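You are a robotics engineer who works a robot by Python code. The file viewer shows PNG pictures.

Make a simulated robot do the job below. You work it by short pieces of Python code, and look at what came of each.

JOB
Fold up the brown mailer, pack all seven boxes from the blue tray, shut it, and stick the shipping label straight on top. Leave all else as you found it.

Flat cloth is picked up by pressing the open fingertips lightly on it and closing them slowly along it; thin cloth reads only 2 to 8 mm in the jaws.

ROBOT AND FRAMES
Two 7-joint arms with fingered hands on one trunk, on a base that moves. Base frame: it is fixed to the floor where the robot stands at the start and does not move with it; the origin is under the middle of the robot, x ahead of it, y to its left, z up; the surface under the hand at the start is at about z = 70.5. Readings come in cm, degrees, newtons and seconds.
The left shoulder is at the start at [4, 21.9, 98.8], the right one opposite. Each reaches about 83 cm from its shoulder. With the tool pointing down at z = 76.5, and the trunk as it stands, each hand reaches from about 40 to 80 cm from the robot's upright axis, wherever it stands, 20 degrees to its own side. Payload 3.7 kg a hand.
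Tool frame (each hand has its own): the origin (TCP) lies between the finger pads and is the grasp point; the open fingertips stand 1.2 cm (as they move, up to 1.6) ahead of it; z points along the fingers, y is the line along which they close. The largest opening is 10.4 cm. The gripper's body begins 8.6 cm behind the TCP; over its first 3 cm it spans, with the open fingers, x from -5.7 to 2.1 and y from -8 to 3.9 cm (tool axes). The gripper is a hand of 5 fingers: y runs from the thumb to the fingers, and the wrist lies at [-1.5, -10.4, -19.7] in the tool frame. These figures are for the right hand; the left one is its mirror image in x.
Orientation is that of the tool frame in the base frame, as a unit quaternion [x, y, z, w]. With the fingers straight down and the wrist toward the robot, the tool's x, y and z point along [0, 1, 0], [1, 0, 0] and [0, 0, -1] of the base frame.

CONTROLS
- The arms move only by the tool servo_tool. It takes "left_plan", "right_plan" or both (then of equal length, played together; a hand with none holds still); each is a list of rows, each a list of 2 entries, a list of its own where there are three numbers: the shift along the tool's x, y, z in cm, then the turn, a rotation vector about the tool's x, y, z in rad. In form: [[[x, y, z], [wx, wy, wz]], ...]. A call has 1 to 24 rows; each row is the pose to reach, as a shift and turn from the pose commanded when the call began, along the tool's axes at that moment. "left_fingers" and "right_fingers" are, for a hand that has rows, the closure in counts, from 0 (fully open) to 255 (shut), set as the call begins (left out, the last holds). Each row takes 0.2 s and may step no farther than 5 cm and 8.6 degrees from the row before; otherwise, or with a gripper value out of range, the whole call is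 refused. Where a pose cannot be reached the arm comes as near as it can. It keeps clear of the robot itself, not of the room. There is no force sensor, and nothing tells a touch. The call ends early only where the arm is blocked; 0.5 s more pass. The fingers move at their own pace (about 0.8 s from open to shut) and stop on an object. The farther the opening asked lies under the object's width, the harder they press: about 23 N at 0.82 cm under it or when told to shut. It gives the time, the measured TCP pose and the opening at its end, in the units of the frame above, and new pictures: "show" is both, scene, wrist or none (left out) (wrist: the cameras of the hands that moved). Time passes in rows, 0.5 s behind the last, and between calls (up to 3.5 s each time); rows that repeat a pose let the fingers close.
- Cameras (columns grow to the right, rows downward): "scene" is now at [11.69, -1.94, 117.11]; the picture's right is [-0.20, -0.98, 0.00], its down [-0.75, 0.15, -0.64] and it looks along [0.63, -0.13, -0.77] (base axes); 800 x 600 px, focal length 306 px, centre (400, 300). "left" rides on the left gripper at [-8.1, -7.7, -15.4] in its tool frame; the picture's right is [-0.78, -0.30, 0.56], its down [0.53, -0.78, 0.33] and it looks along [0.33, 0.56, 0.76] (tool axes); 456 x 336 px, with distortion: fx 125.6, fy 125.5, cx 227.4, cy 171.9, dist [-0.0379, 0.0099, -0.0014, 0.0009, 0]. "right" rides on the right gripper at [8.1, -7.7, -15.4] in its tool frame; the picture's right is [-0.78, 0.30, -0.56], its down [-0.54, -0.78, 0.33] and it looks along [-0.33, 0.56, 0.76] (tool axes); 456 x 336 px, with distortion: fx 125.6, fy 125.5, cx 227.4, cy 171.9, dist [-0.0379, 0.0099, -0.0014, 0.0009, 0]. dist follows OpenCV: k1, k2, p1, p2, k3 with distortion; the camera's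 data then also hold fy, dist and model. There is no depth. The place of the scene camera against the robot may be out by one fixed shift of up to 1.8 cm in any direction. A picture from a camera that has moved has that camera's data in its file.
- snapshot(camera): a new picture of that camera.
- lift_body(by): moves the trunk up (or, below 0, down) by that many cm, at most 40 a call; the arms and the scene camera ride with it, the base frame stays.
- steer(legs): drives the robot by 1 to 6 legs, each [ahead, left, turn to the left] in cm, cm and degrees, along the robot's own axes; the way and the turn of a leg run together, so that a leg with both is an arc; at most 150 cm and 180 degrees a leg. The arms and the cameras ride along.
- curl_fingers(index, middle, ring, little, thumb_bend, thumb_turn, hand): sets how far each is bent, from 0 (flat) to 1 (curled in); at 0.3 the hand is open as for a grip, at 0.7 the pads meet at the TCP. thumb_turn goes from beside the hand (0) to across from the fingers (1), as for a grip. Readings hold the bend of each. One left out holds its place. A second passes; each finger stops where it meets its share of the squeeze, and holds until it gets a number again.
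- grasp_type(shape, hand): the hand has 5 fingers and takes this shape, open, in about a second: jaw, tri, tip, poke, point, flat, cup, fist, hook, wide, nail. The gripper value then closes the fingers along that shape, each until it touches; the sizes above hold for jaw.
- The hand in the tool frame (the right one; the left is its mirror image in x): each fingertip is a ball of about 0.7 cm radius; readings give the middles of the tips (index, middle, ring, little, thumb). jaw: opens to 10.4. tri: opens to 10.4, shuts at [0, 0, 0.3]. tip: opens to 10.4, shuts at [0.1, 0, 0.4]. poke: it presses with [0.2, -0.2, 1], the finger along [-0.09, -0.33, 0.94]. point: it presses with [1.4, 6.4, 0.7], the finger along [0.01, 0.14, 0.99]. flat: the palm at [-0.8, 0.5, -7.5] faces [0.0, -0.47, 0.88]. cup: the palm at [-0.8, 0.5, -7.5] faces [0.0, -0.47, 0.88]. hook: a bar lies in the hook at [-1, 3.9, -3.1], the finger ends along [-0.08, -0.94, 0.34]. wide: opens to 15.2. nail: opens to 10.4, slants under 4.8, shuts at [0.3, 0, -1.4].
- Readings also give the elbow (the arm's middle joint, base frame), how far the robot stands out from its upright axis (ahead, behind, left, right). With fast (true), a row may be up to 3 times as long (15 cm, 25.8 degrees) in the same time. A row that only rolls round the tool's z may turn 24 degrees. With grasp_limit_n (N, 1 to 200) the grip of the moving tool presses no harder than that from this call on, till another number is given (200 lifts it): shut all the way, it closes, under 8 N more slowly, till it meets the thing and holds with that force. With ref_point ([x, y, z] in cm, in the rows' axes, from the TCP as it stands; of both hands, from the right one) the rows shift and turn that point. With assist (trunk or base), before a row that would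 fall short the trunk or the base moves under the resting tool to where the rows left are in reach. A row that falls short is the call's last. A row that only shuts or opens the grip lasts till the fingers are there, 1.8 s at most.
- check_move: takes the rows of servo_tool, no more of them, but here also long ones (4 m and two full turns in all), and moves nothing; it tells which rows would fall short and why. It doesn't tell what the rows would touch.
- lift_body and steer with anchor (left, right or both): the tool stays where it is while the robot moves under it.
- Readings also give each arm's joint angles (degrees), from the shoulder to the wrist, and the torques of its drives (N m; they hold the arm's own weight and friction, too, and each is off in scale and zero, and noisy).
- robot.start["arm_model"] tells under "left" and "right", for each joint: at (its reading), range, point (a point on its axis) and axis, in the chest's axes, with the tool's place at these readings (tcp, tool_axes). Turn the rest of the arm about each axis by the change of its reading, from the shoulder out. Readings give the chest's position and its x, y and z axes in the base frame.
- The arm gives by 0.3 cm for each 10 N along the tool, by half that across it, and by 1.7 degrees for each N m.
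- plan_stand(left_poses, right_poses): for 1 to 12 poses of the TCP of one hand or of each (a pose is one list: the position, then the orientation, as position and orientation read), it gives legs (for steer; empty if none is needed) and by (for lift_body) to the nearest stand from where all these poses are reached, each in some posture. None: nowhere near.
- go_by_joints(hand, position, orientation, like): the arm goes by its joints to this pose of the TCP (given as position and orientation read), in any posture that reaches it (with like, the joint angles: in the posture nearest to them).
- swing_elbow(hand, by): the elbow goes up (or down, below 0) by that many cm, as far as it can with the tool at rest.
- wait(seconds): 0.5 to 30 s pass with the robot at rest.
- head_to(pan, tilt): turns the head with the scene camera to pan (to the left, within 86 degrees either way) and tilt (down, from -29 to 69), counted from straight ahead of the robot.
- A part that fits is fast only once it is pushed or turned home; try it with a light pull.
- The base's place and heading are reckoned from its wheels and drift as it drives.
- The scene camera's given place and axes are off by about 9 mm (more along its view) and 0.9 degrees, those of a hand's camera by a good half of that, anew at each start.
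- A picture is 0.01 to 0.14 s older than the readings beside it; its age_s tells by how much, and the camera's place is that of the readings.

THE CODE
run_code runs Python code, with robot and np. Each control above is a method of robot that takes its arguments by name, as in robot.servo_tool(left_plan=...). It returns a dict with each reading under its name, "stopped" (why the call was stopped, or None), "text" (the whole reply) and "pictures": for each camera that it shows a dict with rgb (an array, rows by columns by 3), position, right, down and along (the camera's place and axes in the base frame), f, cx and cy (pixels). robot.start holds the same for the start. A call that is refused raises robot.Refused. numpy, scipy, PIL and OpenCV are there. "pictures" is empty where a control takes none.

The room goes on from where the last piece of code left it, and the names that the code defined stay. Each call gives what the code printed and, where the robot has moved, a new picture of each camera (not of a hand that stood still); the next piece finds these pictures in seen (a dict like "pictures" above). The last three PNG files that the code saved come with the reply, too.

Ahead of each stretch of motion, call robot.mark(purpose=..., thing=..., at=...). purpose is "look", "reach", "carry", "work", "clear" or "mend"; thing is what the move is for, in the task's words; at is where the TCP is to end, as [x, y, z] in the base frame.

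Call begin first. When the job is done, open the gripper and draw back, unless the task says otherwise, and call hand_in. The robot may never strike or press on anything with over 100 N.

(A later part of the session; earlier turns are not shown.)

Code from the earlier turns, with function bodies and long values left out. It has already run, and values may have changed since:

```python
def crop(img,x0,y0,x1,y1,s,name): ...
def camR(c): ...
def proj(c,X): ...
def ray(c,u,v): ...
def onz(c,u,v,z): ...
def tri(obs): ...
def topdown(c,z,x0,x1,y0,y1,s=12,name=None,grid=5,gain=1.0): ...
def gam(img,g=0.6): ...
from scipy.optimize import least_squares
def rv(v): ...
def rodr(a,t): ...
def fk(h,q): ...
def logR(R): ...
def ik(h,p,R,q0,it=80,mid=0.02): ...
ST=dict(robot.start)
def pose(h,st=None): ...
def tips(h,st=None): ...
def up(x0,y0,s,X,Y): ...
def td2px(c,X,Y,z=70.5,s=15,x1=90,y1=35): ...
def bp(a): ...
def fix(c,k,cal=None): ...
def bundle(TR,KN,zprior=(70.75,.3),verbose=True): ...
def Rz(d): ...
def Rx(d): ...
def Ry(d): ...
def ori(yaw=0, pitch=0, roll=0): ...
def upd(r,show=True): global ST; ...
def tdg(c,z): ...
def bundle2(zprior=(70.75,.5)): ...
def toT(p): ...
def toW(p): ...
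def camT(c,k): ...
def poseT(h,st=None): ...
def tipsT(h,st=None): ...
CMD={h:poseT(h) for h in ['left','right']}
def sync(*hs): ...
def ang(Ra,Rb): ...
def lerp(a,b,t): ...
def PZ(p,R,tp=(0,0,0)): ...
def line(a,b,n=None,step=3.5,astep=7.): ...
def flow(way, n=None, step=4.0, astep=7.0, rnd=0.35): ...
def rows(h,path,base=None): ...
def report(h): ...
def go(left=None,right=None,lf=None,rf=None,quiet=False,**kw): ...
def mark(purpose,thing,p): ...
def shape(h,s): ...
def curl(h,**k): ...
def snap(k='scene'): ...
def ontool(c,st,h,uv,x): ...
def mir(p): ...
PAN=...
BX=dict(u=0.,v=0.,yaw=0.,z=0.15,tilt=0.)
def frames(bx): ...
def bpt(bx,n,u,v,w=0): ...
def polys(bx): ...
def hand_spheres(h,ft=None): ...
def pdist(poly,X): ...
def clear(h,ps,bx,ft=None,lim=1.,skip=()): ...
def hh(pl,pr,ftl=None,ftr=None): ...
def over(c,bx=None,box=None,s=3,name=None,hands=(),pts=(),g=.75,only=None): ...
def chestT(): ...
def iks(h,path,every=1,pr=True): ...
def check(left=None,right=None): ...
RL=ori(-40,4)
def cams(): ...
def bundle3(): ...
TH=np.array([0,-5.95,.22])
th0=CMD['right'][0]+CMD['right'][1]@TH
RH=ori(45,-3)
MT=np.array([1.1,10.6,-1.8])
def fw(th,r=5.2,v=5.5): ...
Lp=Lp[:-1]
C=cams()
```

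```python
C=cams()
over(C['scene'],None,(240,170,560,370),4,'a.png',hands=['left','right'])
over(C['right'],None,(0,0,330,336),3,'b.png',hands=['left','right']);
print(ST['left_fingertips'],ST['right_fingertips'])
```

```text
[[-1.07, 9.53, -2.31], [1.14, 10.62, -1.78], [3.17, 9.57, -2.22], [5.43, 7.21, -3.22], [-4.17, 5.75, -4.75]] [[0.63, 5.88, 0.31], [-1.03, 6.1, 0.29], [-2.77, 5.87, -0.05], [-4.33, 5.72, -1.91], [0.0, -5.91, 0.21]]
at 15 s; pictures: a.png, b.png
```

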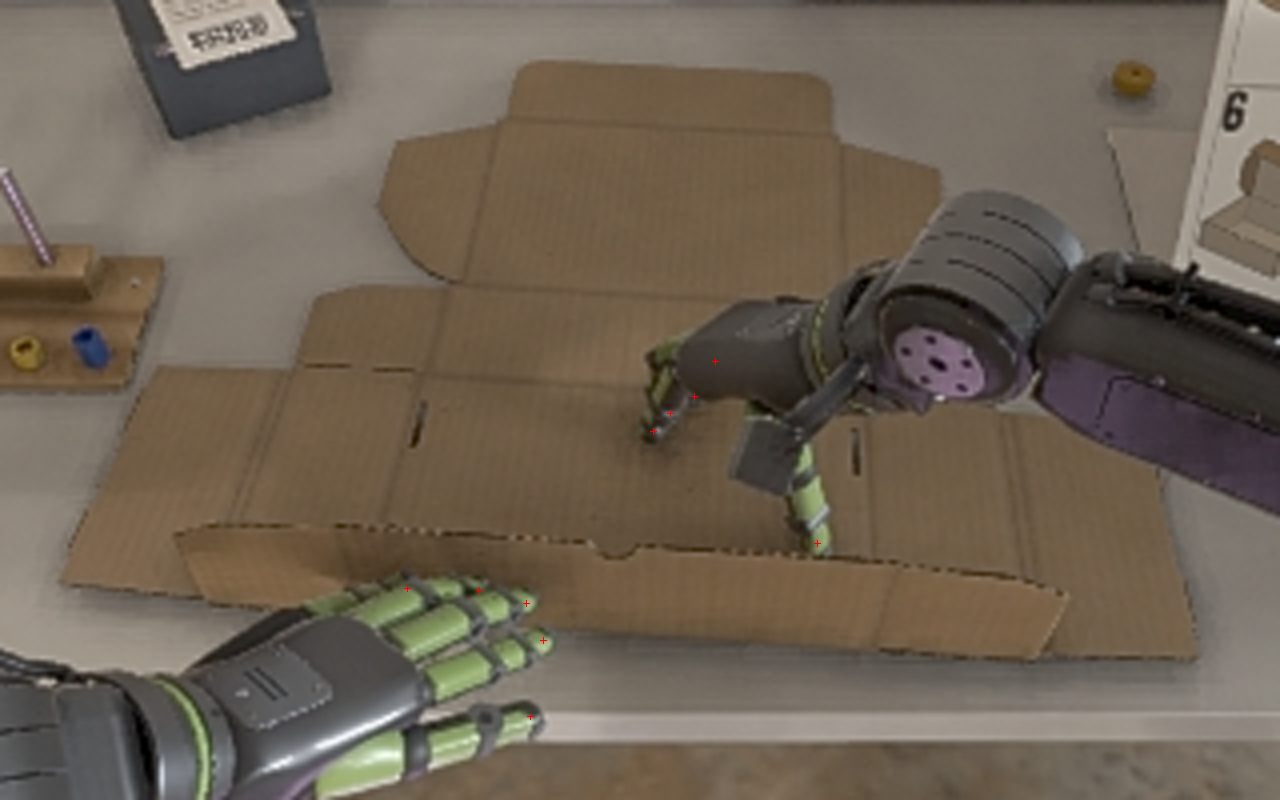

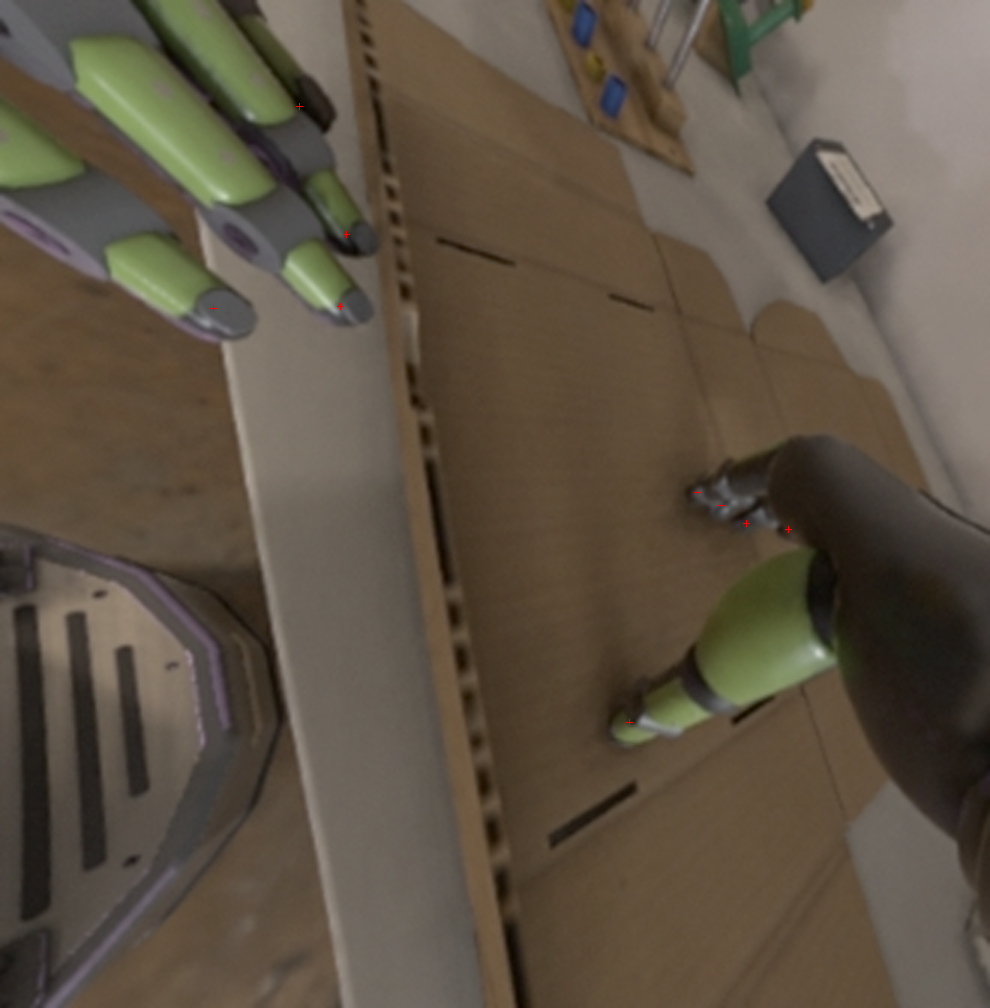

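```python
def frames(bx):
    R=Rz(bx['yaw'])@Ry(-bx.get('pit',0))@Rx(bx.get('rol',0));t=np.array([bx['u'],bx['v'],bx['z']])
    if bx.get('tilt',0):
        Rt=Ry(-bx['tilt']);e=np.array([EDGE,0,bx['z']]);R=Rt@R;t=e+Rt@(t-e)
    Fm={'base':(R,t)}
    for n,(par,hp,ax,poly) in PAN.items():
        if par is None: continue
        Rp,tp=Fm[par];Ri=rodr(np.array(ax,float),np.radians(bx.get(n,0.)));hp=np.array([*hp,0])
        Fm[n]=(Rp@Ri,tp+Rp@(hp-Ri@hp))
    return Fm
EDGE=-11.2
def fit(obs,keys,bx=None,w=None):
    # obs: (cam,(x0,y0,s),[(panel,u,v,X,Y),...])
    bx=dict(bx or BX);x0=np.array([bx.get(k,0.) for k in keys],float)
    def res(x):
        b={**bx,**dict(zip(keys,x))};Fm=frames(b);r=[]
        for c,cr,L in obs:
            for n,u,v,X,Y in L: r+=list(proj(c,Fm[n][0]@[u,v,0]+Fm[n][1])[0]-up(*cr,X,Y))
        return np.r_[r,(x-x0)*.01]
    s=least_squares(res,x0,loss='soft_l1');bx.update({k:round(float(v),2) for k,v in zip(keys,s.x)})
    print({k:bx[k] for k in keys},'rms %.2f max %.1f'%(np.sqrt(np.mean(s.fun**2)),np.abs(s.fun).max()));return bx
ob=[(C['scene'],(240,170,4),[('base',8.6,13.2,419,373),('iL',-8,29.3,62,581),('iL',8,29.3,158,367),('iR',-8,-29.3,1196,657),('wL',30.2,18.9,396,142),('wR',30.2,-18.9,940,169),('eFL',-14.7,21.05,176,534),('eFR',-14.7,-21.05,1069,594),('eFR',-8.85,-21.05,1038,659),('F',-15.3,0,618,556),('base',6.14,12.75,424,401),('base',2.65,12.75,415,446),('base',2.65,-12.75,857,474),('lid',16.4,12.1,460,284)]),
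(C['right'],(0,0,3),[('base',-6.14,12.75,438,240),('base',-2.65,12.75,515,264),('base',2.65,12.75,610,295),('base',6.14,12.75,654,309),('base',-6.14,-12.75,551,842),('base',-2.65,-12.75,636,786),('iL',8,29.3,617,151),('base',6.14,-12.75,773,699)])]
b=fit(ob,['u','v','yaw','z','pit','rol','F','B'])
```

```text
{'u': 1.45, 'v': 0.55, 'yaw': -4.52, 'z': 0.65, 'pit': -2.82, 'rol': -0.15, 'F': 88.01, 'B': 2.72} rms 0.59 max 1.6
at 15 s; pictures: none, as the robot has not moved
```

```python
BX=b
tgt=PZ([-10.6,-5.5,6.3],RL,MT)
Lp=flow([CMD['left'],PZ([-11,4,5.2],RL,MT),tgt],step=3)
for p in Lp: print(hh(p,poseT('right')),clear('left',p,{**BX,'F':70}))
iks('left',Lp,3);check(Lp)
```

```text
(np.float64(12.1), 'th', 'cam') ['F/rng -0.2']
(np.float64(11.3), 'idx', 'cam') []
(np.float64(9.8), 'idx', 'cam') ['F/rng 0.9']
(np.float64(8.4), 'idxP', 'cam') ['F/rng 0.5']
(np.float64(7.5), 'rngP', 'cam') ['F/rng 0.2']
(np.float64(6.8), 'rngP', 'cam') ['F/rng 0.0']
0 e0.0 m8(j4) [ 31.  56. -69. 136.  22. -57.  41.] elbow [-36.  47.  23.]
3 e0.0 m8(j4) [ 30.  40. -71. 136.  15. -72.  43.] elbow [-33.  41.  17.]
5 e0.0 m11(j4) [ 31.  33. -72. 133.  13. -77.  44.] elbow [-31.  37.  16.]
{'every row is in reach': ''}
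at 15 s; pictures: scene
```

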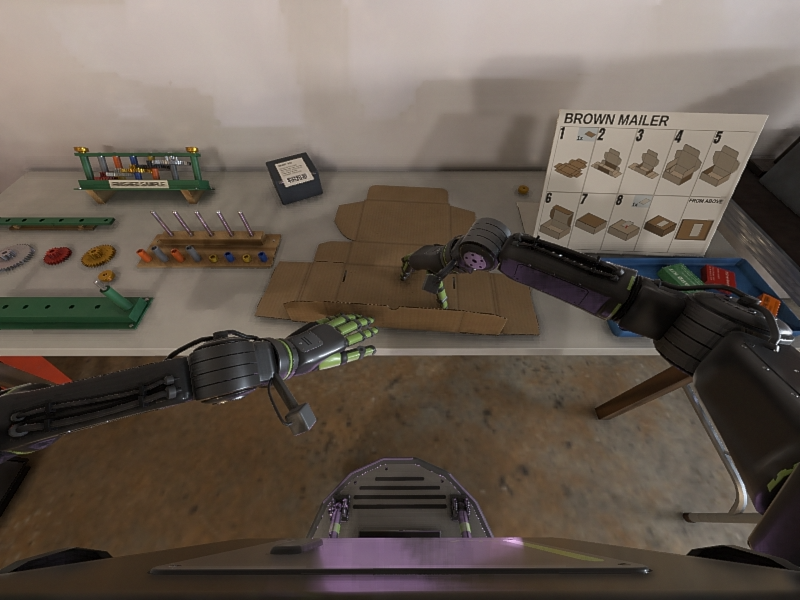

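```python
tgt=PZ([-13.6,-5.5,4.6],RL,MT)
Lp=flow([CMD['left'],PZ([-13,5,4.2],RL,MT),tgt],step=3.3)
mark('mend','front wall of the mailer',tgt[0])
r=go(left=Lp);report('right')
def look(bx=None,box=(240,170,560,370),s=4,hand=None,hbox=(0,0,456,336),hs=2.5,**k):
    global C
    C={'scene':snap('scene')}
    over(C['scene'],bx,box,s,'a.png',hands=['left','right'],**k)
    for h,n in zip([hand] if isinstance(hand,str) else hand or [],['b.png','c.png']):
        C[h]=snap(h);over(C[h],bx,hbox,hs,n,hands=['left','right'],**k)
look(hand='right')
```

```text
left T [-22.42   0.35   2.17] err [-0.11 -0.02  0.11] rot err [-0.06 -0.29  0.13] w 0.0 q [ 29.  34. -79. 136.   6. -77.  48.] tau [7.73, -0.27, 4.44, 6.25, -0.52, 1.07, 0.03]
right T [ 2.04 -5.32  1.34] err [0.23 0.18 0.93] rot err [ 1.4  -1.51  0.03] w 9.71 q [ 57.  31. -75.  90.  53. -52.  15.] tau [7.26, 3.46, 0.85, 0.63, 0.31, -1.34, -0.22]
at 17 s; pictures: scene, right, left, a.png, b.png
```

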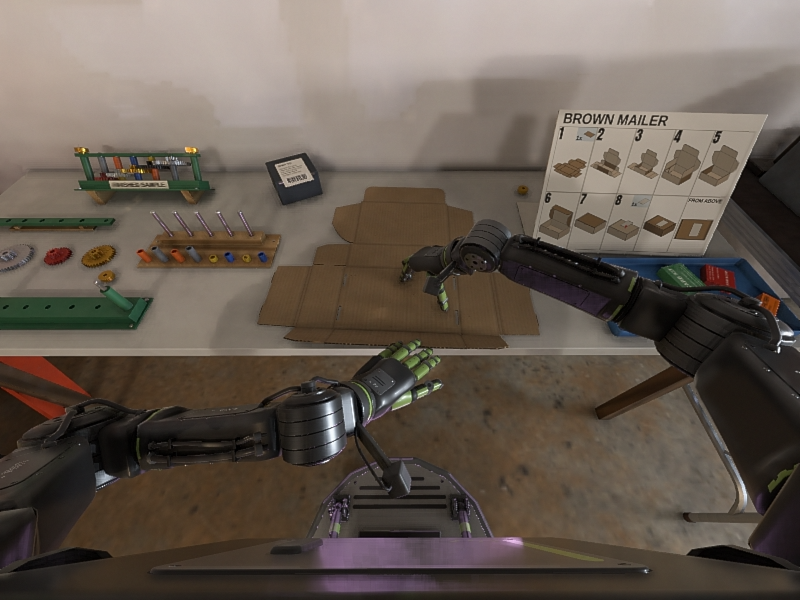

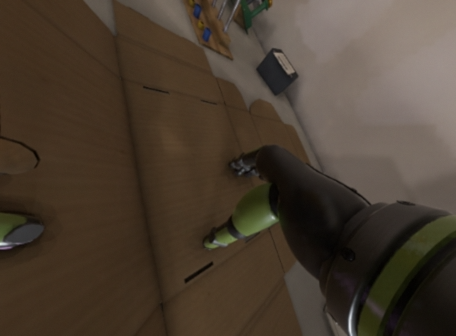

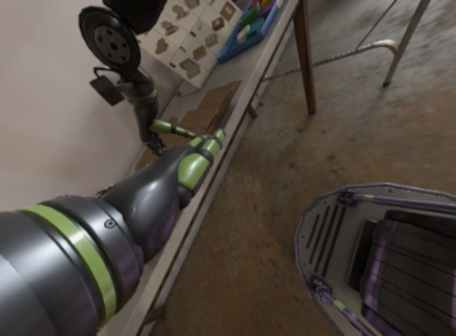

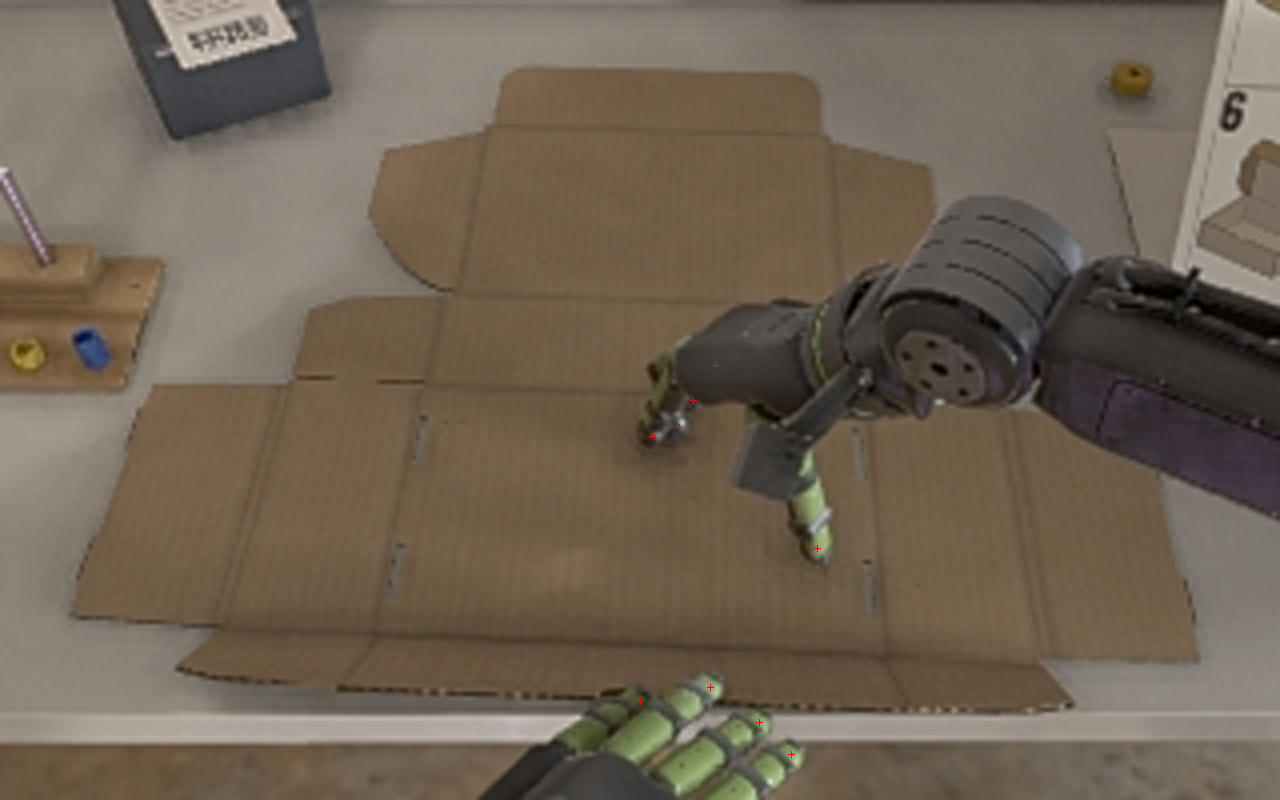

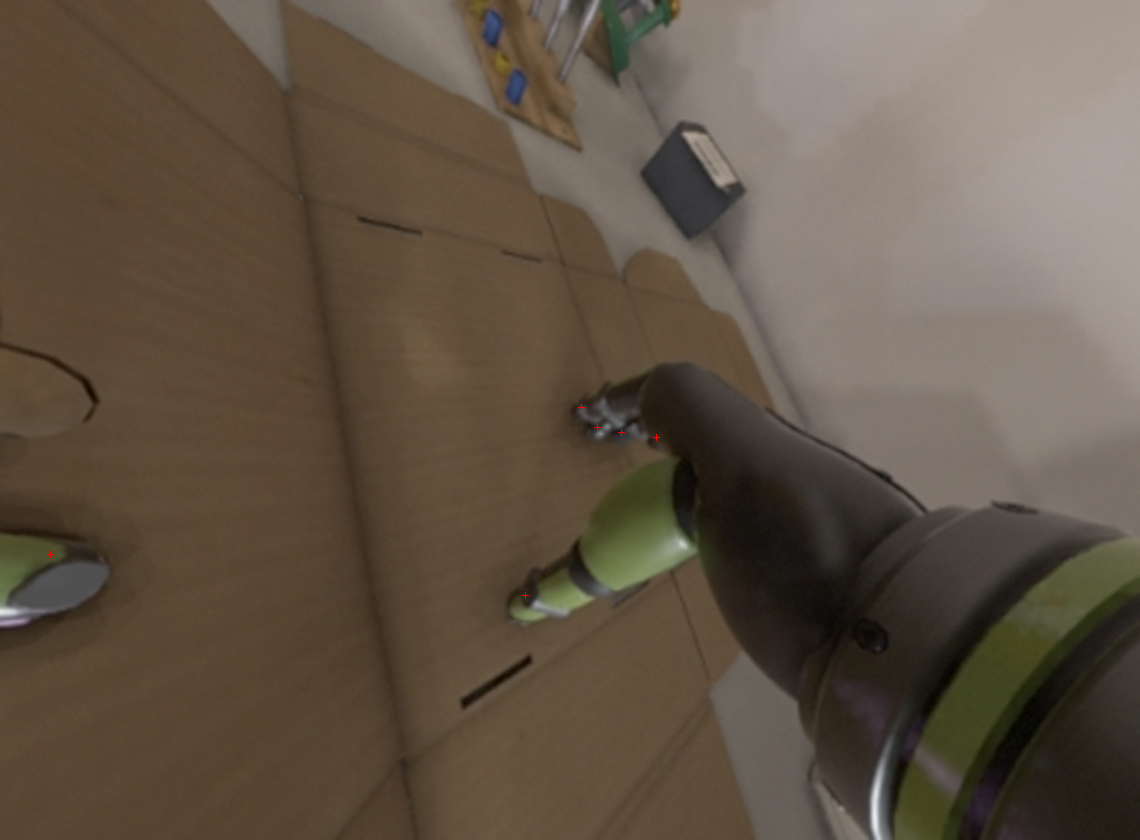

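```python
ob=[(C['scene'],(240,170,4),[('base',8.6,13.2,421,385),('iL',-8,29.3,72,615),('iL',8,29.3,152,384),('iR',-8,-29.3,1199,660),('wL',30.2,18.9,385,150),('wR',30.2,-18.9,931,166),('eFL',-14.7,21.05,177,669),('eFR',-14.7,-21.05,1074,705),('base',-8.6,13.2,377,634),('base',-8.6,-13.2,886,656),('base',6.14,12.75,425,416),('base',2.65,12.75,416,461),('base',2.65,-12.75,861,479),('lid',16.4,12.1,452,291)]),
(C['right'],(0,0,2.5),[('base',-6.14,12.75,358,218),('base',-2.65,12.75,421,233),('base',6.14,12.75,542,260),('base',-6.14,-12.75,462,706),('base',-2.65,-12.75,531,658),('F',-15.3,0,99,402),('base',-8.6,-13.2,404,760)])]
b=fit(ob,['u','v','yaw','z','pit','rol','F'],{**BX,'B':0})
print(tipsT('left'));print(ST['left_fingertips'],ST['left_bend'])
R_,t_=frames(b)['F'];print((tipsT('left')-t_)@R_)
over(C['scene'],b,(360,320,460,410),10,'a.png',hands=['left']);
```

```text
{'u': 0.99, 'v': -0.08, 'yaw': -2.23, 'z': 0.03, 'pit': 0.82, 'rol': 0.6, 'F': 45.31} rms 0.98 max 2.3
[[-15.93  -6.7    5.44]
 [-13.9   -5.46   4.52]
 [-12.7   -3.21   5.58]
 [-13.63   0.     6.02]
 [-20.97  -6.31   7.32]]
[[-1.24, 9.72, -2.56], [1.01, 10.41, -1.58], [3.51, 9.97, -2.67], [5.38, 7.24, -3.31], [-4.17, 5.75, -4.75]] [0.0, 0.02, 0.0, 0.02, 0.32, 0.0]
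[[-18.28  -7.21  -1.64]
 [-16.21  -5.9   -0.92]
 [-16.14  -3.6    0.6 ]
 [-17.18  -0.42   0.15]
 [-23.2   -7.    -3.84]]
at 17 s; pictures: a.png
```

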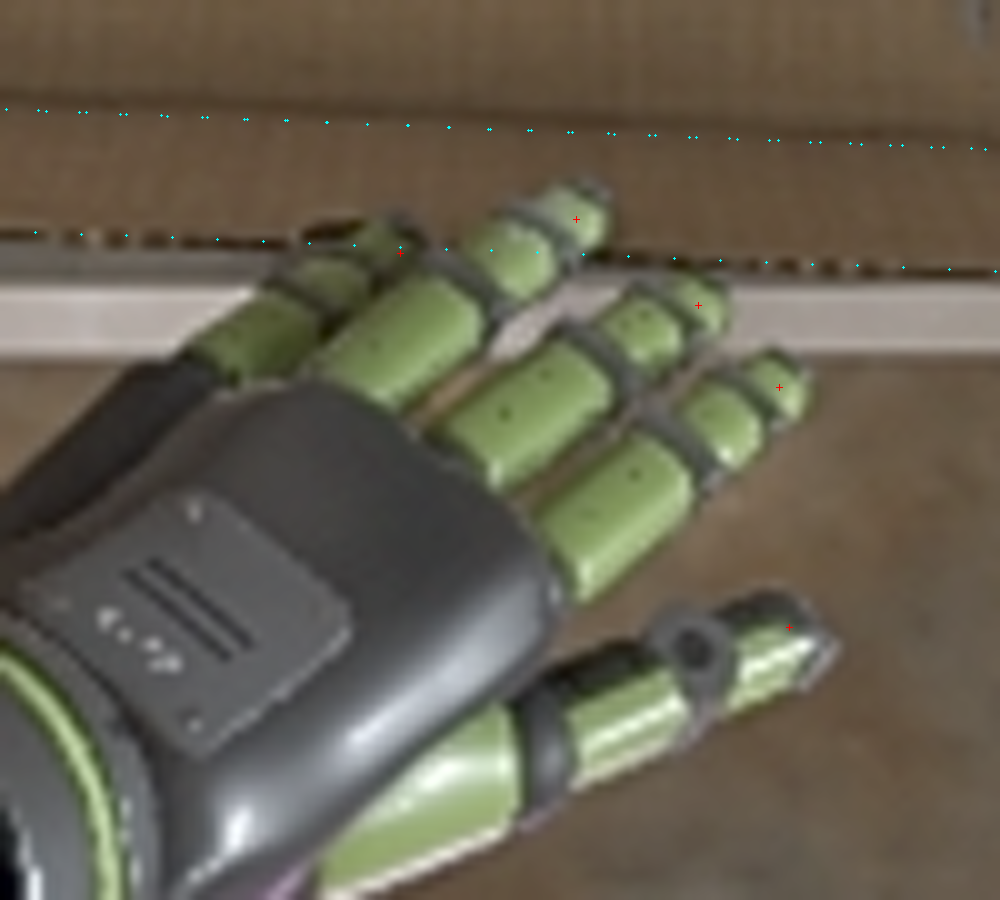

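```python
BX={**b,'z':-.08,'pit':0,'rol':0}
def lead(h,R,nrm,ft=None,idx=(0,1,2,3)):
    ft=np.array(ST[h+'_fingertips'] if ft is None else ft)[list(idx)];d=(ft@R.T)@nrm;return ft[d.argmax()],d
FLAT=np.array([[-1.07,9.5,-2.22],[1.14,10.62,-1.78],[3.3,9.85,-2.48],[5.38,7.27,-3.28],[-4.17,5.75,-4.75]])
def push_pose(bx,pan,u,v,R,tp,h='left',ft=FLAT,gap=.85,side=-1,idx=(0,1,2,3)):
    # place tool point tp at panel point (u,v), then shift along the normal so that the leading tip just touches
    Rp,tq=frames(bx)[pan];n=Rp[:,2]*(-side);p=Rp@[u,v,0]+tq-R@tp
    d=((ft[list(idx)]@R.T+p)-(Rp@[u,v,0]+tq))@n
    return (p-n*(d.max()+gap),R)
RL2=ori(-24,2)
arc=[(45,5.6),(58,5.9),(71,6.1),(84,6.1),(97,6.0),(109,5.9),(120,5.8),(129,5.7),(135,5.7)]
Larc=[push_pose({**BX,'F':t},'F',-8.6-r_,-4.2,RL2,MT) for t,r_ in arc]
for yaw,pos in [(80,[2.8,-1.5]),(90,[2.8,-3]),(70,[3.6,-3])]:
    Rh=ori(yaw,-3);ph=(np.array([*pos,1.3]),Rh)
    print(yaw,[hh(p,ph) for p in Larc[-3:]],clear('right',ph,{**BX,'F':138},lim=4,skip=['base','B','oR','eBR']))
    iks('right',[ph]*3,5)
for (t,_),p in zip(arc,Larc): print(t,p[0]+p[1]@MT,clear('left',p,{**BX,'F':t},FLAT))
iks('left',Larc,4);
```

```text
80 [(np.float64(5.8), 'rng', 'thP'), (np.float64(5.1), 'rng', 'thP'), (np.float64(4.8), 'rng', 'thP')] ['F/thP 2.8', 'table/mid -0.1']
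0 e0.0 m42(j2) [ 59.  19. -69.  68.  81. -60. -41.] elbow [-19. -30.  24.]
2 e0.0 m42(j2) [ 59.  19. -69.  68.  81. -61. -41.] elbow [-19. -30.  24.]
90 [(np.float64(5.8), 'rng', 'palm'), (np.float64(5.3), 'rng', 'idxP'), (np.float64(5.0), 'rng', 'idxP')] ['F/idxP 2.8', 'table/mid -0.1']
0 e0.0 m41(j2) [ 60.  18. -68.  63.  87. -66. -56.] elbow [-19. -30.  24.]
2 e0.0 m41(j2) [ 60.  18. -68.  63.  87. -66. -56.] elbow [-19. -30.  24.]
70 [(np.float64(6.4), 'mid', 'thP'), (np.float64(5.7), 'mid', 'thP'), (np.float64(5.4), 'mid', 'thP')] ['F/th 3.0', 'table/mid -0.1']
0 e0.0 m45(j2) [ 58.  22. -69.  72.  76. -57. -29.] elbow [-20. -32.  24.]
2 e0.0 m45(j2) [ 58.  22. -69.  72.  76. -57. -29.] elbow [-20. -32.  24.]
45 [-12.7   -3.75   2.9 ] ['F/rng 0.1']
58 [-11.98  -3.78   4.25] ['F/rng 0.1']
71 [-10.84  -3.82   5.31] ['F/rng 0.0']
84 [-9.41 -3.88  5.88] ['F/rng 0.0']
97 [-7.92 -3.94  5.98] ['F/mid 0.1']
109 [-6.69 -3.98  5.79] ['F/mid 0.0']
120 [-5.64 -4.03  5.39] ['F/mid 0.0']
129 [-4.87 -4.05  4.91] ['F/mid 0.0']
135 [-4.37 -4.07  4.58] ['F/mid 0.1']
0 e0.0 m12(j4) [  9.  21. -65. 132. -10. -88.  43.] elbow [-41.  31.   9.]
4 e0.0 m14(j4) [  8.  12. -51. 130.  -5. -91.  29.] elbow [-41.  27.   8.]
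8 e0.0 m21(j4) [ 23.  20. -60. 123.   5. -86.  43.] elbow [-33.  31.  11.]
at 17 s; pictures: none, as the robot has not moved
```

```python
Lp=flow([CMD['left'],PZ([-17.3,-5,4.8],RL,MT),PZ([-17.0,-4,1.6],RL2,MT),PZ([-13.6,-3.75,2.1],RL2,MT)],n=10)
RH=ori(80,-2.5)
hold=PZ([1.9,-7.4,.2],RH,TH)
c0=CMD['right']
Rp=[c0,c0]+flow([c0,(c0[0]+[0,0,2.2],c0[1]),(hold[0]+[0,0,2.4],RH),(hold[0]+[0,0,.9],RH)],n=8,astep=8)+[(hold[0]+[0,0,.3],RH),hold]
for p in Lp: print(clear('left',p,{**BX,'F':47},FLAT,lim=1.5))
print(max(ang(a[1],b[1]) for a,b in zip(Rp,Rp[1:])))
mark('mend','front wall of the mailer',Lp[-1][0])
r=go(Lp,Rp)
look(BX)
```

```text
['F/rng 0.1']
[]
[]
[]
[]
[]
[]
[]
[]
['F/rng 1.5']
5.723432050566224
left T [-23.85  -0.46   0.02] err [-0.18  0.01  0.09] rot err [-0.11 -0.27 -0.19] w 0.0 q [ 20.  26. -79. 132.  -8. -89.  58.] tau [6.69, -0.81, 3.69, 6.6, -0.7, 0.57, 0.04]
right T [ 3.13 -1.36  1.36] err [0.2  0.18 1.2 ] rot err [ 1.97 -0.59 -0.04] w 9.85 q [ 61.  21. -74.  69.  86. -55. -42.] tau [8.14, 1.25, 0.87, 0.4, -0.78, -0.09, -0.26]
at 21 s; pictures: scene, right, left, a.png
```

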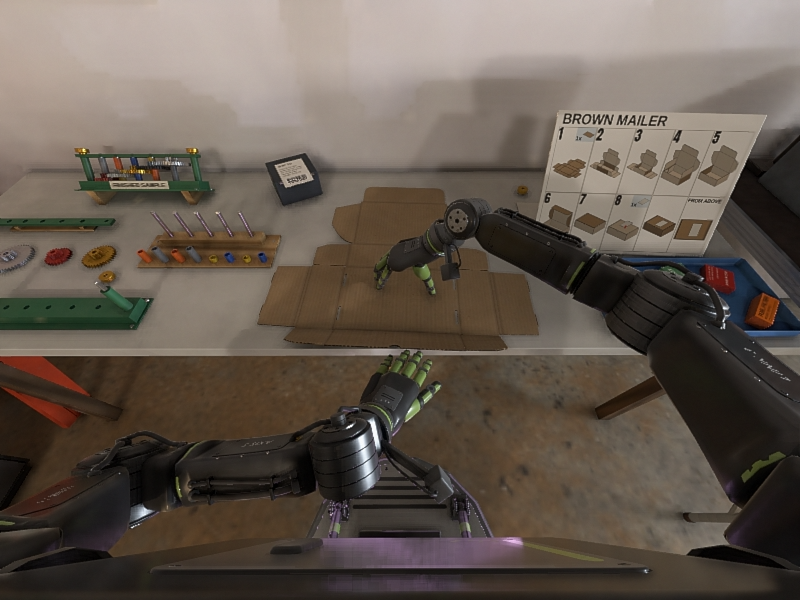

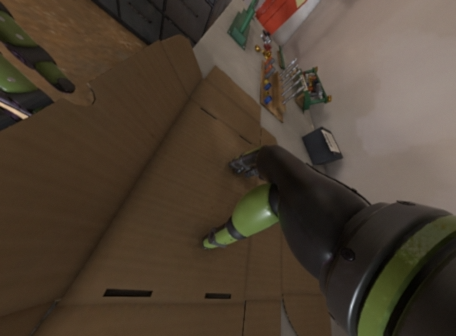

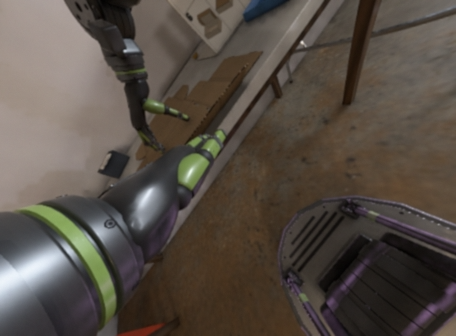

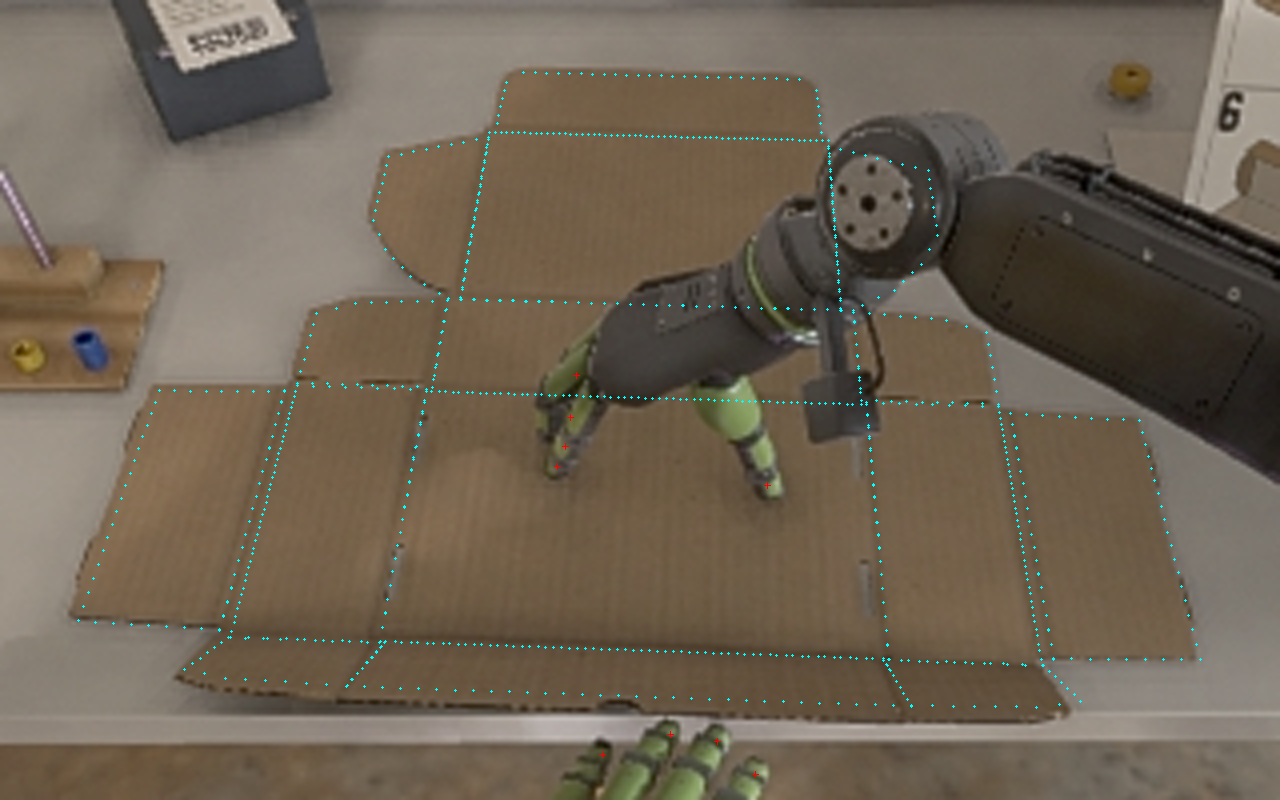

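```python
BX.update(u=1.15,v=.15,F=41)
arc=[(43,5.6),(57,5.9),(70,6.1),(83,6.1),(96,6.0),(108,5.9),(119,5.8),(128,5.7),(135,5.7),(138,5.7)]
Larc=[push_pose({**BX,'F':t},'F',-8.6-r_,-4.2,RL2,MT) for t,r_ in arc]
mark('work','fold up the front wall',Larc[-1][0])
r=go(left=Larc);report('right')
BX['F']=138
look(BX,hand='right')
```

```text
left T [-14.25  -0.53   2.47] err [-0.21  0.04  0.25] rot err [-0.45 -0.59 -0.36] w 0.0 q [ 30.  24. -68. 124.   8. -85.  51.] tau [10.32, -0.16, 5.51, 4.94, -1.06, 0.55, 0.1]
right T [ 3.46 -1.17  1.07] err [0.53 0.37 0.91] rot err [ 1.94 -0.83 -0.72] w 9.85 q [ 61.  20. -74.  69.  86. -55. -42.] tau [7.14, 2.89, -0.6, 1.36, -0.32, -2.11, -0.25]
at 23 s; pictures: scene, right, left, a.png, b.png
```

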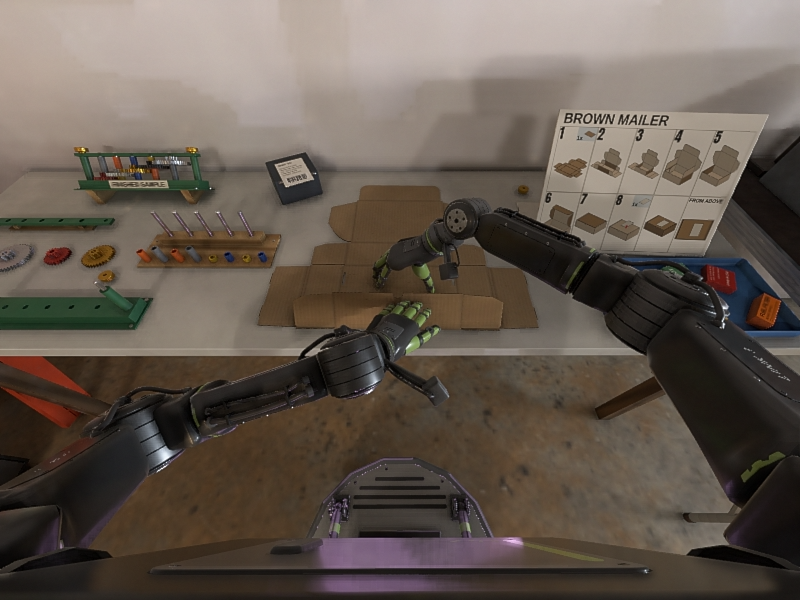

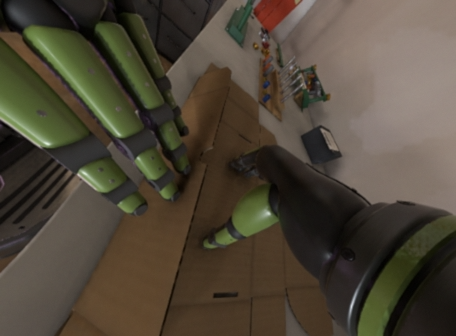

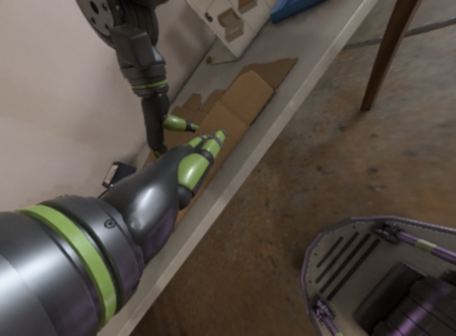

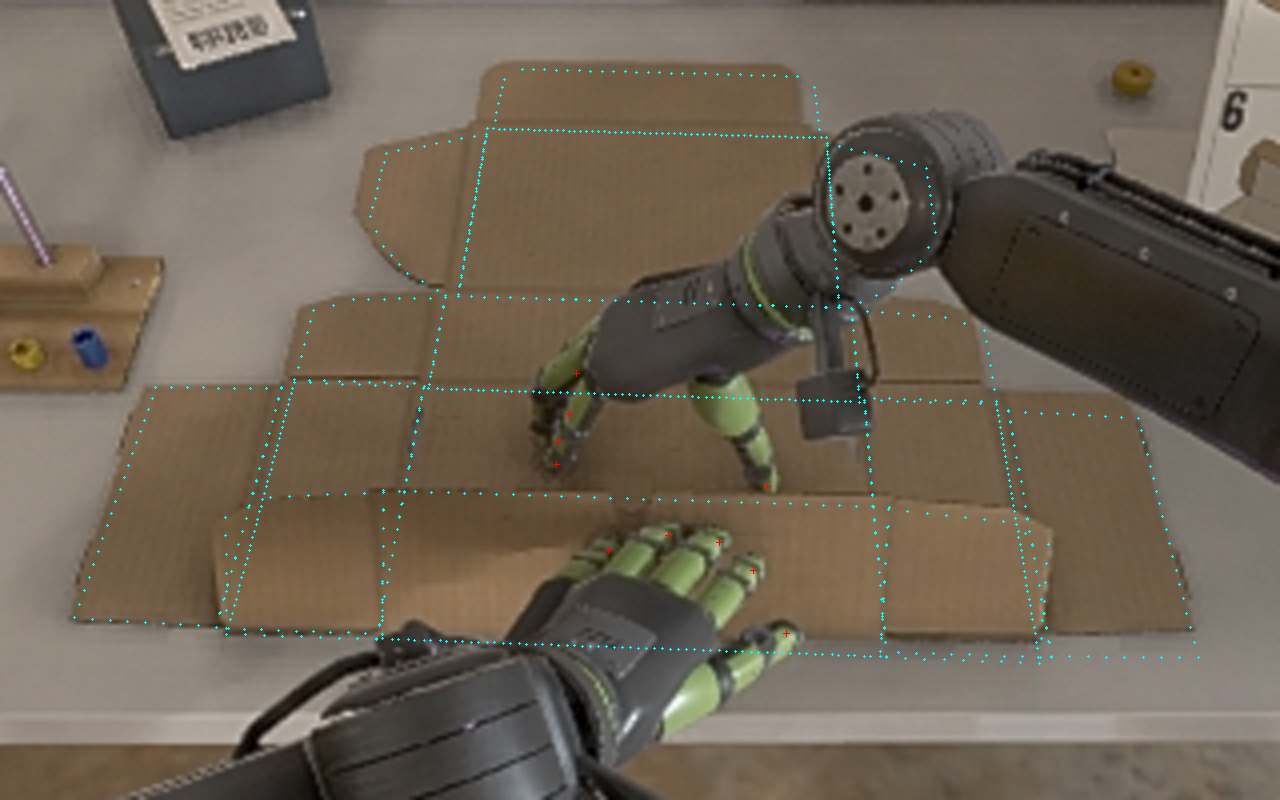

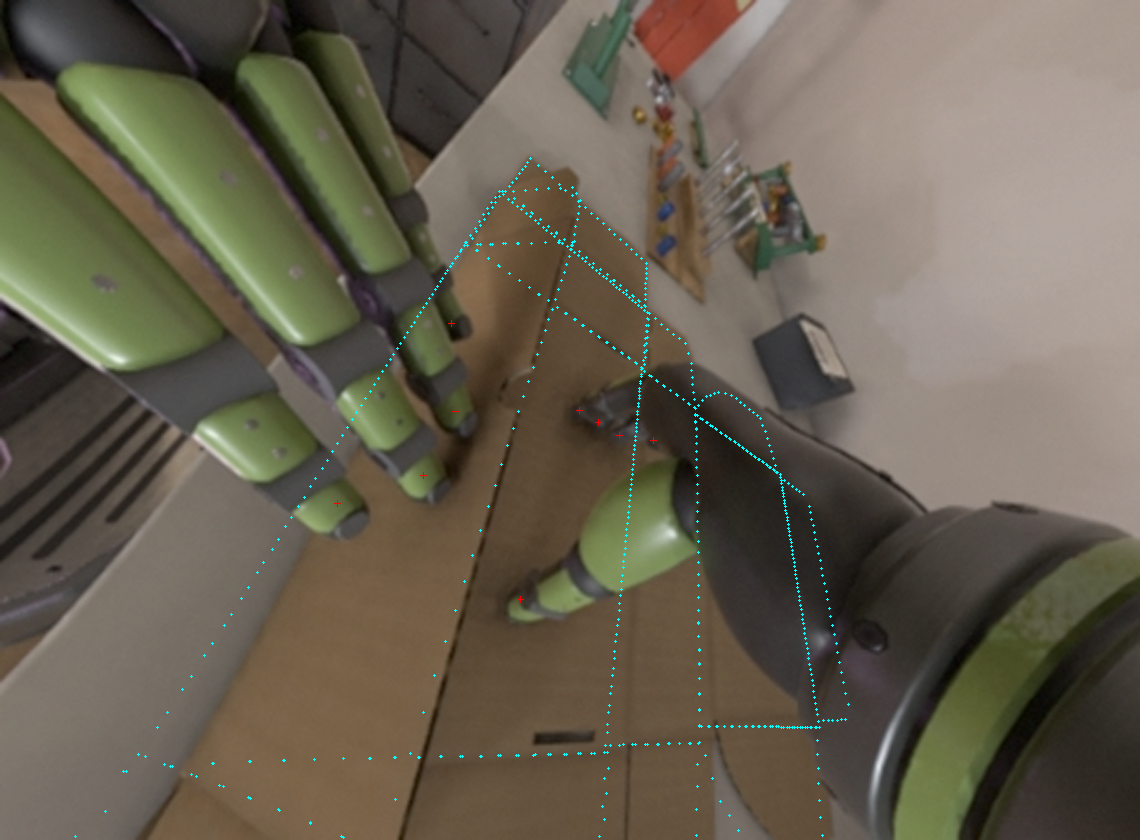

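```python
ob=[(C['scene'],(240,170,4),[('base',8.6,13.2,414,378),('iL',-8,29.3,72,619),('iL',8,29.3,145,386),('iR',-8,-29.3,1194,630),('iR',8,-29.3,1130,394),('wL',30.2,18.9,366,150),('F',-16.35,12.9,372,490),('F',-16.35,-12.9,890,495),('F',-8.6,-12.9,885,633),('lid',16.4,12.1,440,286)])]
BX=fit(ob,['u','v','yaw','F'])
Larc=[push_pose({**BX,'F':t},'F',-8.6-5.2,-4.2,RL2,MT,gap=.7) for t in (132,140,146,149,149)]
print([hh(p,poseT('right')) for p in Larc],clear('right',poseT('right'),{**BX,'F':149},lim=3))
r=go(left=Larc);report('right')
look({**BX,'F':146})
```

```text
{'u': 2.04, 'v': 0.38, 'yaw': -0.4, 'F': 123.65} rms 0.73 max 1.6
[(np.float64(4.4), 'mid', 'thP'), (np.float64(4.0), 'mid', 'thP'), (np.float64(3.8), 'mid', 'thP'), (np.float64(3.6), 'mid', 'th'), (np.float64(3.6), 'mid', 'th')] ['base/mid -0.1', 'F/th 1.3', 'B/rng 2.8', 'table/mid -0.1']
left T [-12.87  -0.54   1.55] err [-0.29 -0.03  0.49] rot err [-0.27 -1.15 -0.6 ] w 0.0 q [ 30.  24. -68. 121.   8. -81.  50.] tau [10.14, 0.4, 5.26, 3.35, -0.74, -0.1, 0.09]
right T [ 3.26 -1.22  1.42] err [0.33 0.31 1.26] rot err [ 2.03 -0.96 -0.37] w 9.7 q [ 61.  20. -74.  69.  86. -55. -42.] tau [7.6, 2.79, 0.01, 0.68, -0.54, -1.46, -0.3]
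at 25 s; pictures: scene, left, a.png
```

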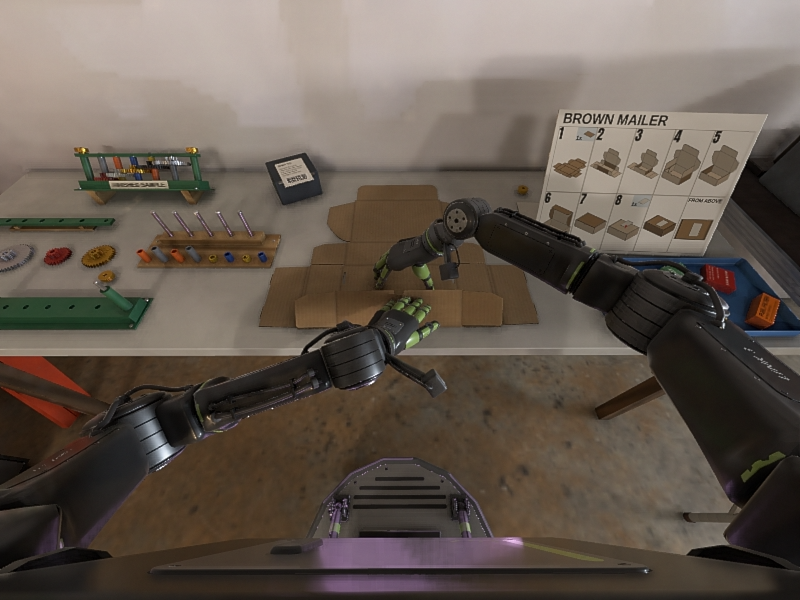

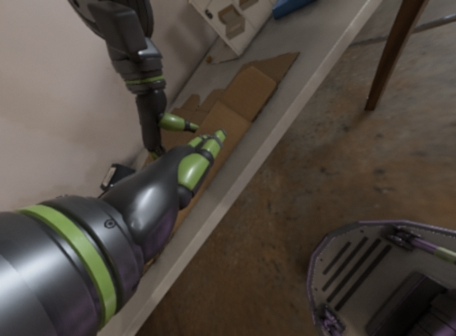

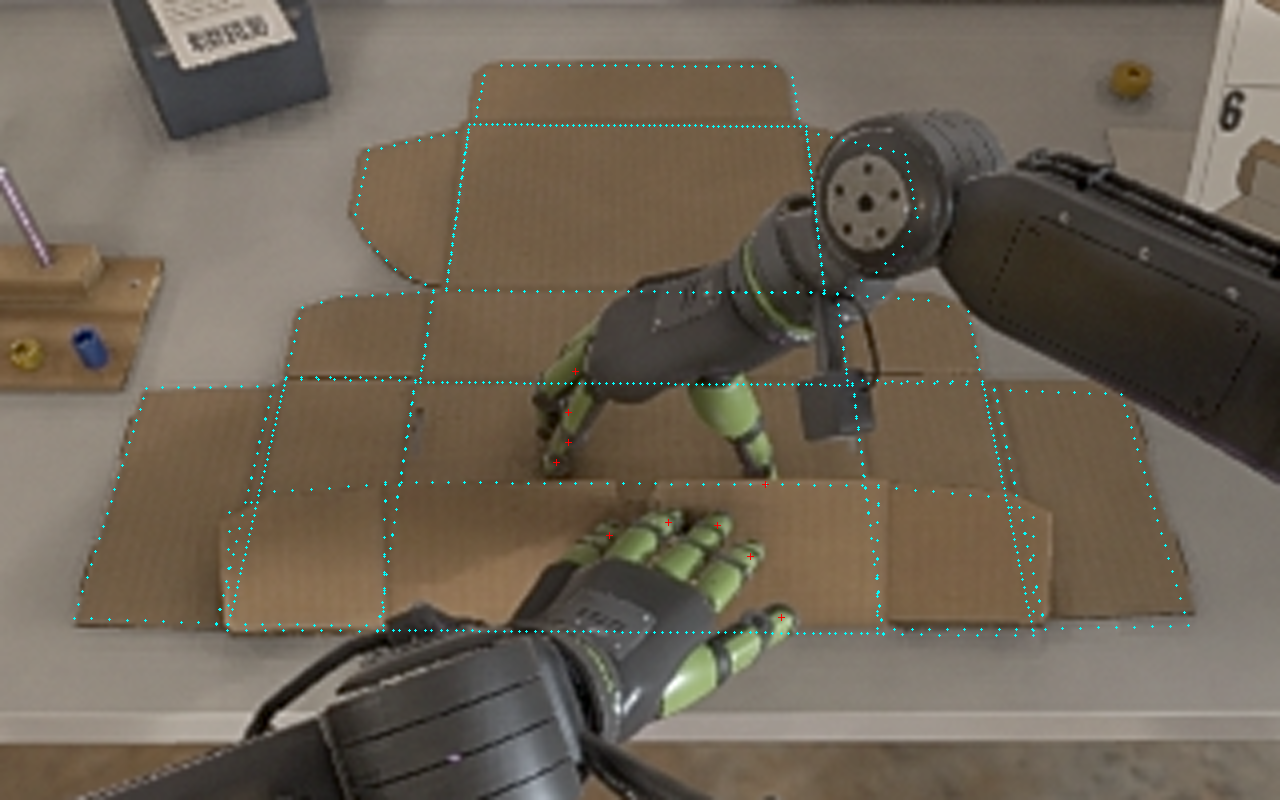

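```python
C['right']=snap('right')
over(C['scene'],None,(280,270,520,340),6,'a.png',hands=['left'])
over(C['right'],None,(0,0,330,336),3,'b.png',hands=['left'])
ob=[(C['scene'],(240,170,4),[('base',8.6,13.2,412,378),('iL',-8,29.3,76,624),('iL',8,29.3,144,388),('iR',-8,-29.3,1193,614),('iR',8,-29.3,1124,381),('wL',30.2,18.9,359,151),('F',-16.35,12.9,376,482),('F',-16.35,-12.9,886,480),('F',-8.6,-12.9,885,622),('lid',16.4,12.1,437,286)])]
b=fit(ob,['u','v','yaw','F'])
print(tipsT('left'),ST['left_fingertips']);R_,t_=frames(b)['F'];print((tipsT('left')-t_)@R_)
```

```text
{'u': 2.39, 'v': 0.3, 'yaw': 0.71, 'F': 130.0} rms 0.68 max 1.7
[[-4.82 -5.56  4.5 ]
 [-2.81 -4.02  4.24]
 [-2.77 -1.48  4.49]
 [-4.09  1.47  5.28]
 [-9.63 -6.63  6.59]] [[-1.21, 9.56, -2.43], [1.03, 10.73, -2.1], [3.36, 9.72, -2.39], [5.49, 7.34, -3.31], [-4.17, 5.75, -4.75]]
[[-12.96  -5.77  -1.93]
 [-14.07  -4.26  -0.21]
 [-14.3   -1.71  -0.31]
 [-14.08   1.25  -1.81]
 [-11.46  -6.78  -6.97]]
at 26 s; pictures: a.png, b.png
```

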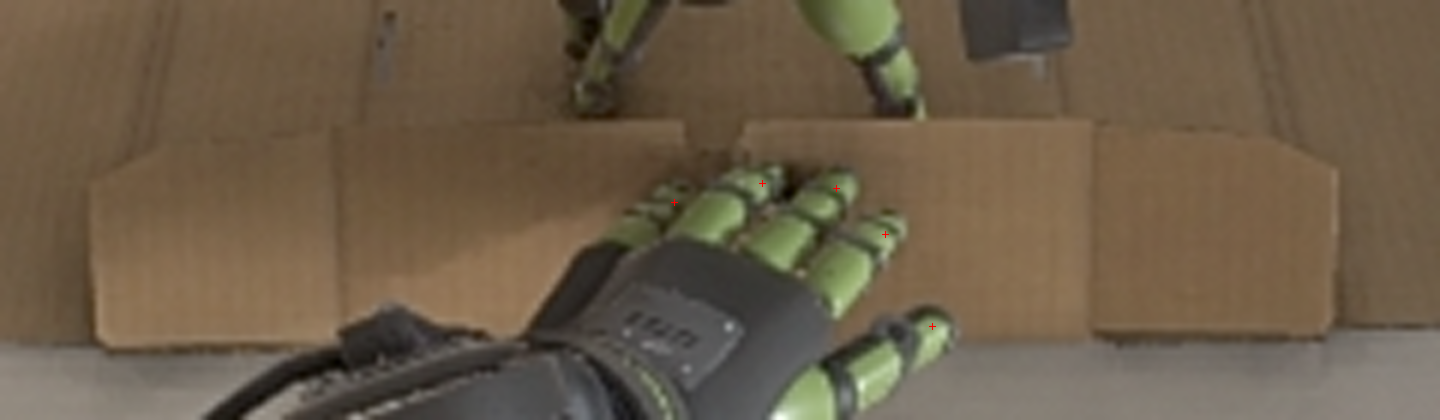

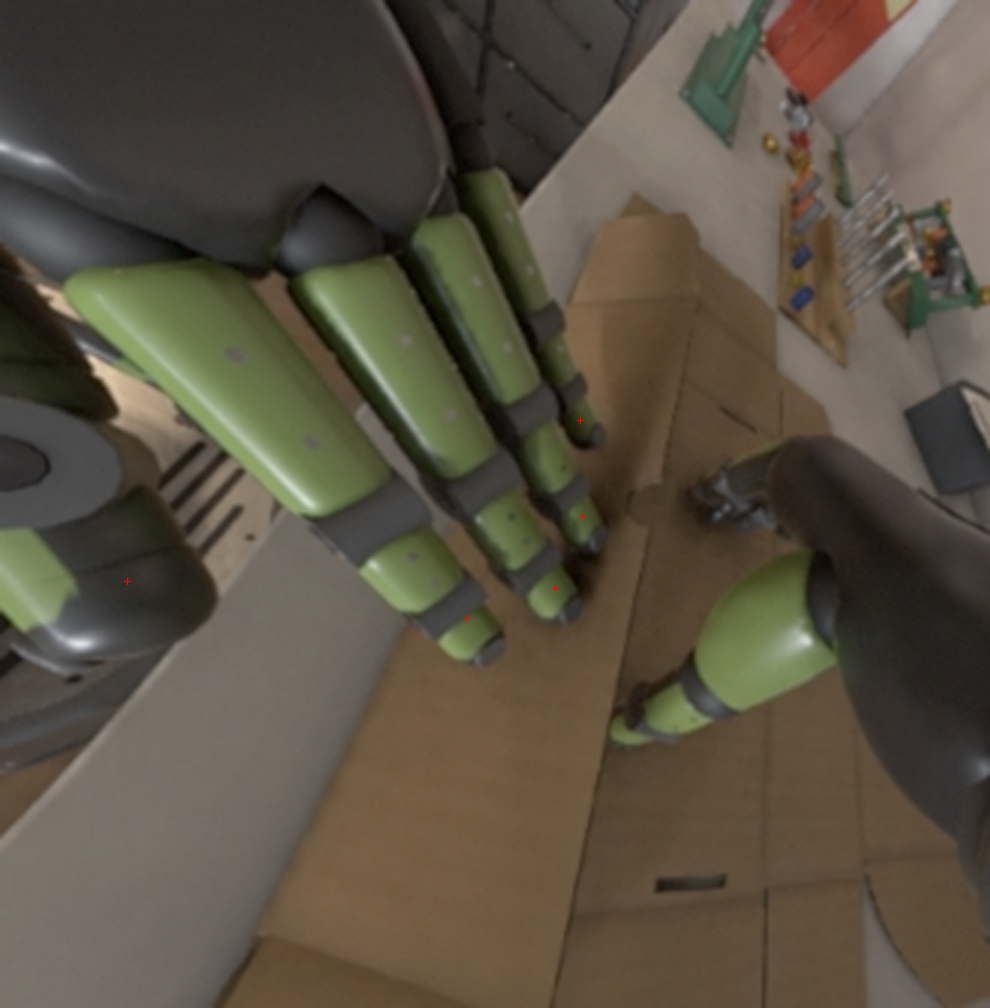

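```python
BX={**b,'F':90}
Lp=flow([CMD['left'],PZ([-6.5,-4,6.2],RL2,MT),PZ([-12.5,-3,5.6],RL2,MT),PZ([-14.5,4,5],ori(-30,2),MT)],step=3)
mark('clear','front wall of the mailer',Lp[-1][0])
r=go(left=Lp);report('right')
look(BX,hand='right')
```

```text
left T [-23.79   6.38   2.97] err [ 0.37 -1.93  0.14] rot err [ 0.04 -0.25  1.45] w 0.0 q [ 22.  42. -74. 144.   1. -83.  54.] tau [6.54, 1.27, 3.59, 6.49, -0.61, 0.49, 0.06]
right T [ 3.23 -1.43  1.27] err [0.3  0.11 1.11] rot err [ 1.94 -0.82 -0.26] w 9.85 q [ 61.  21. -74.  69.  86. -55. -42.] tau [7.69, 0.48, 0.36, 0.92, -0.45, -0.37, -0.27]
at 27 s; pictures: scene, left, a.png, b.png
```

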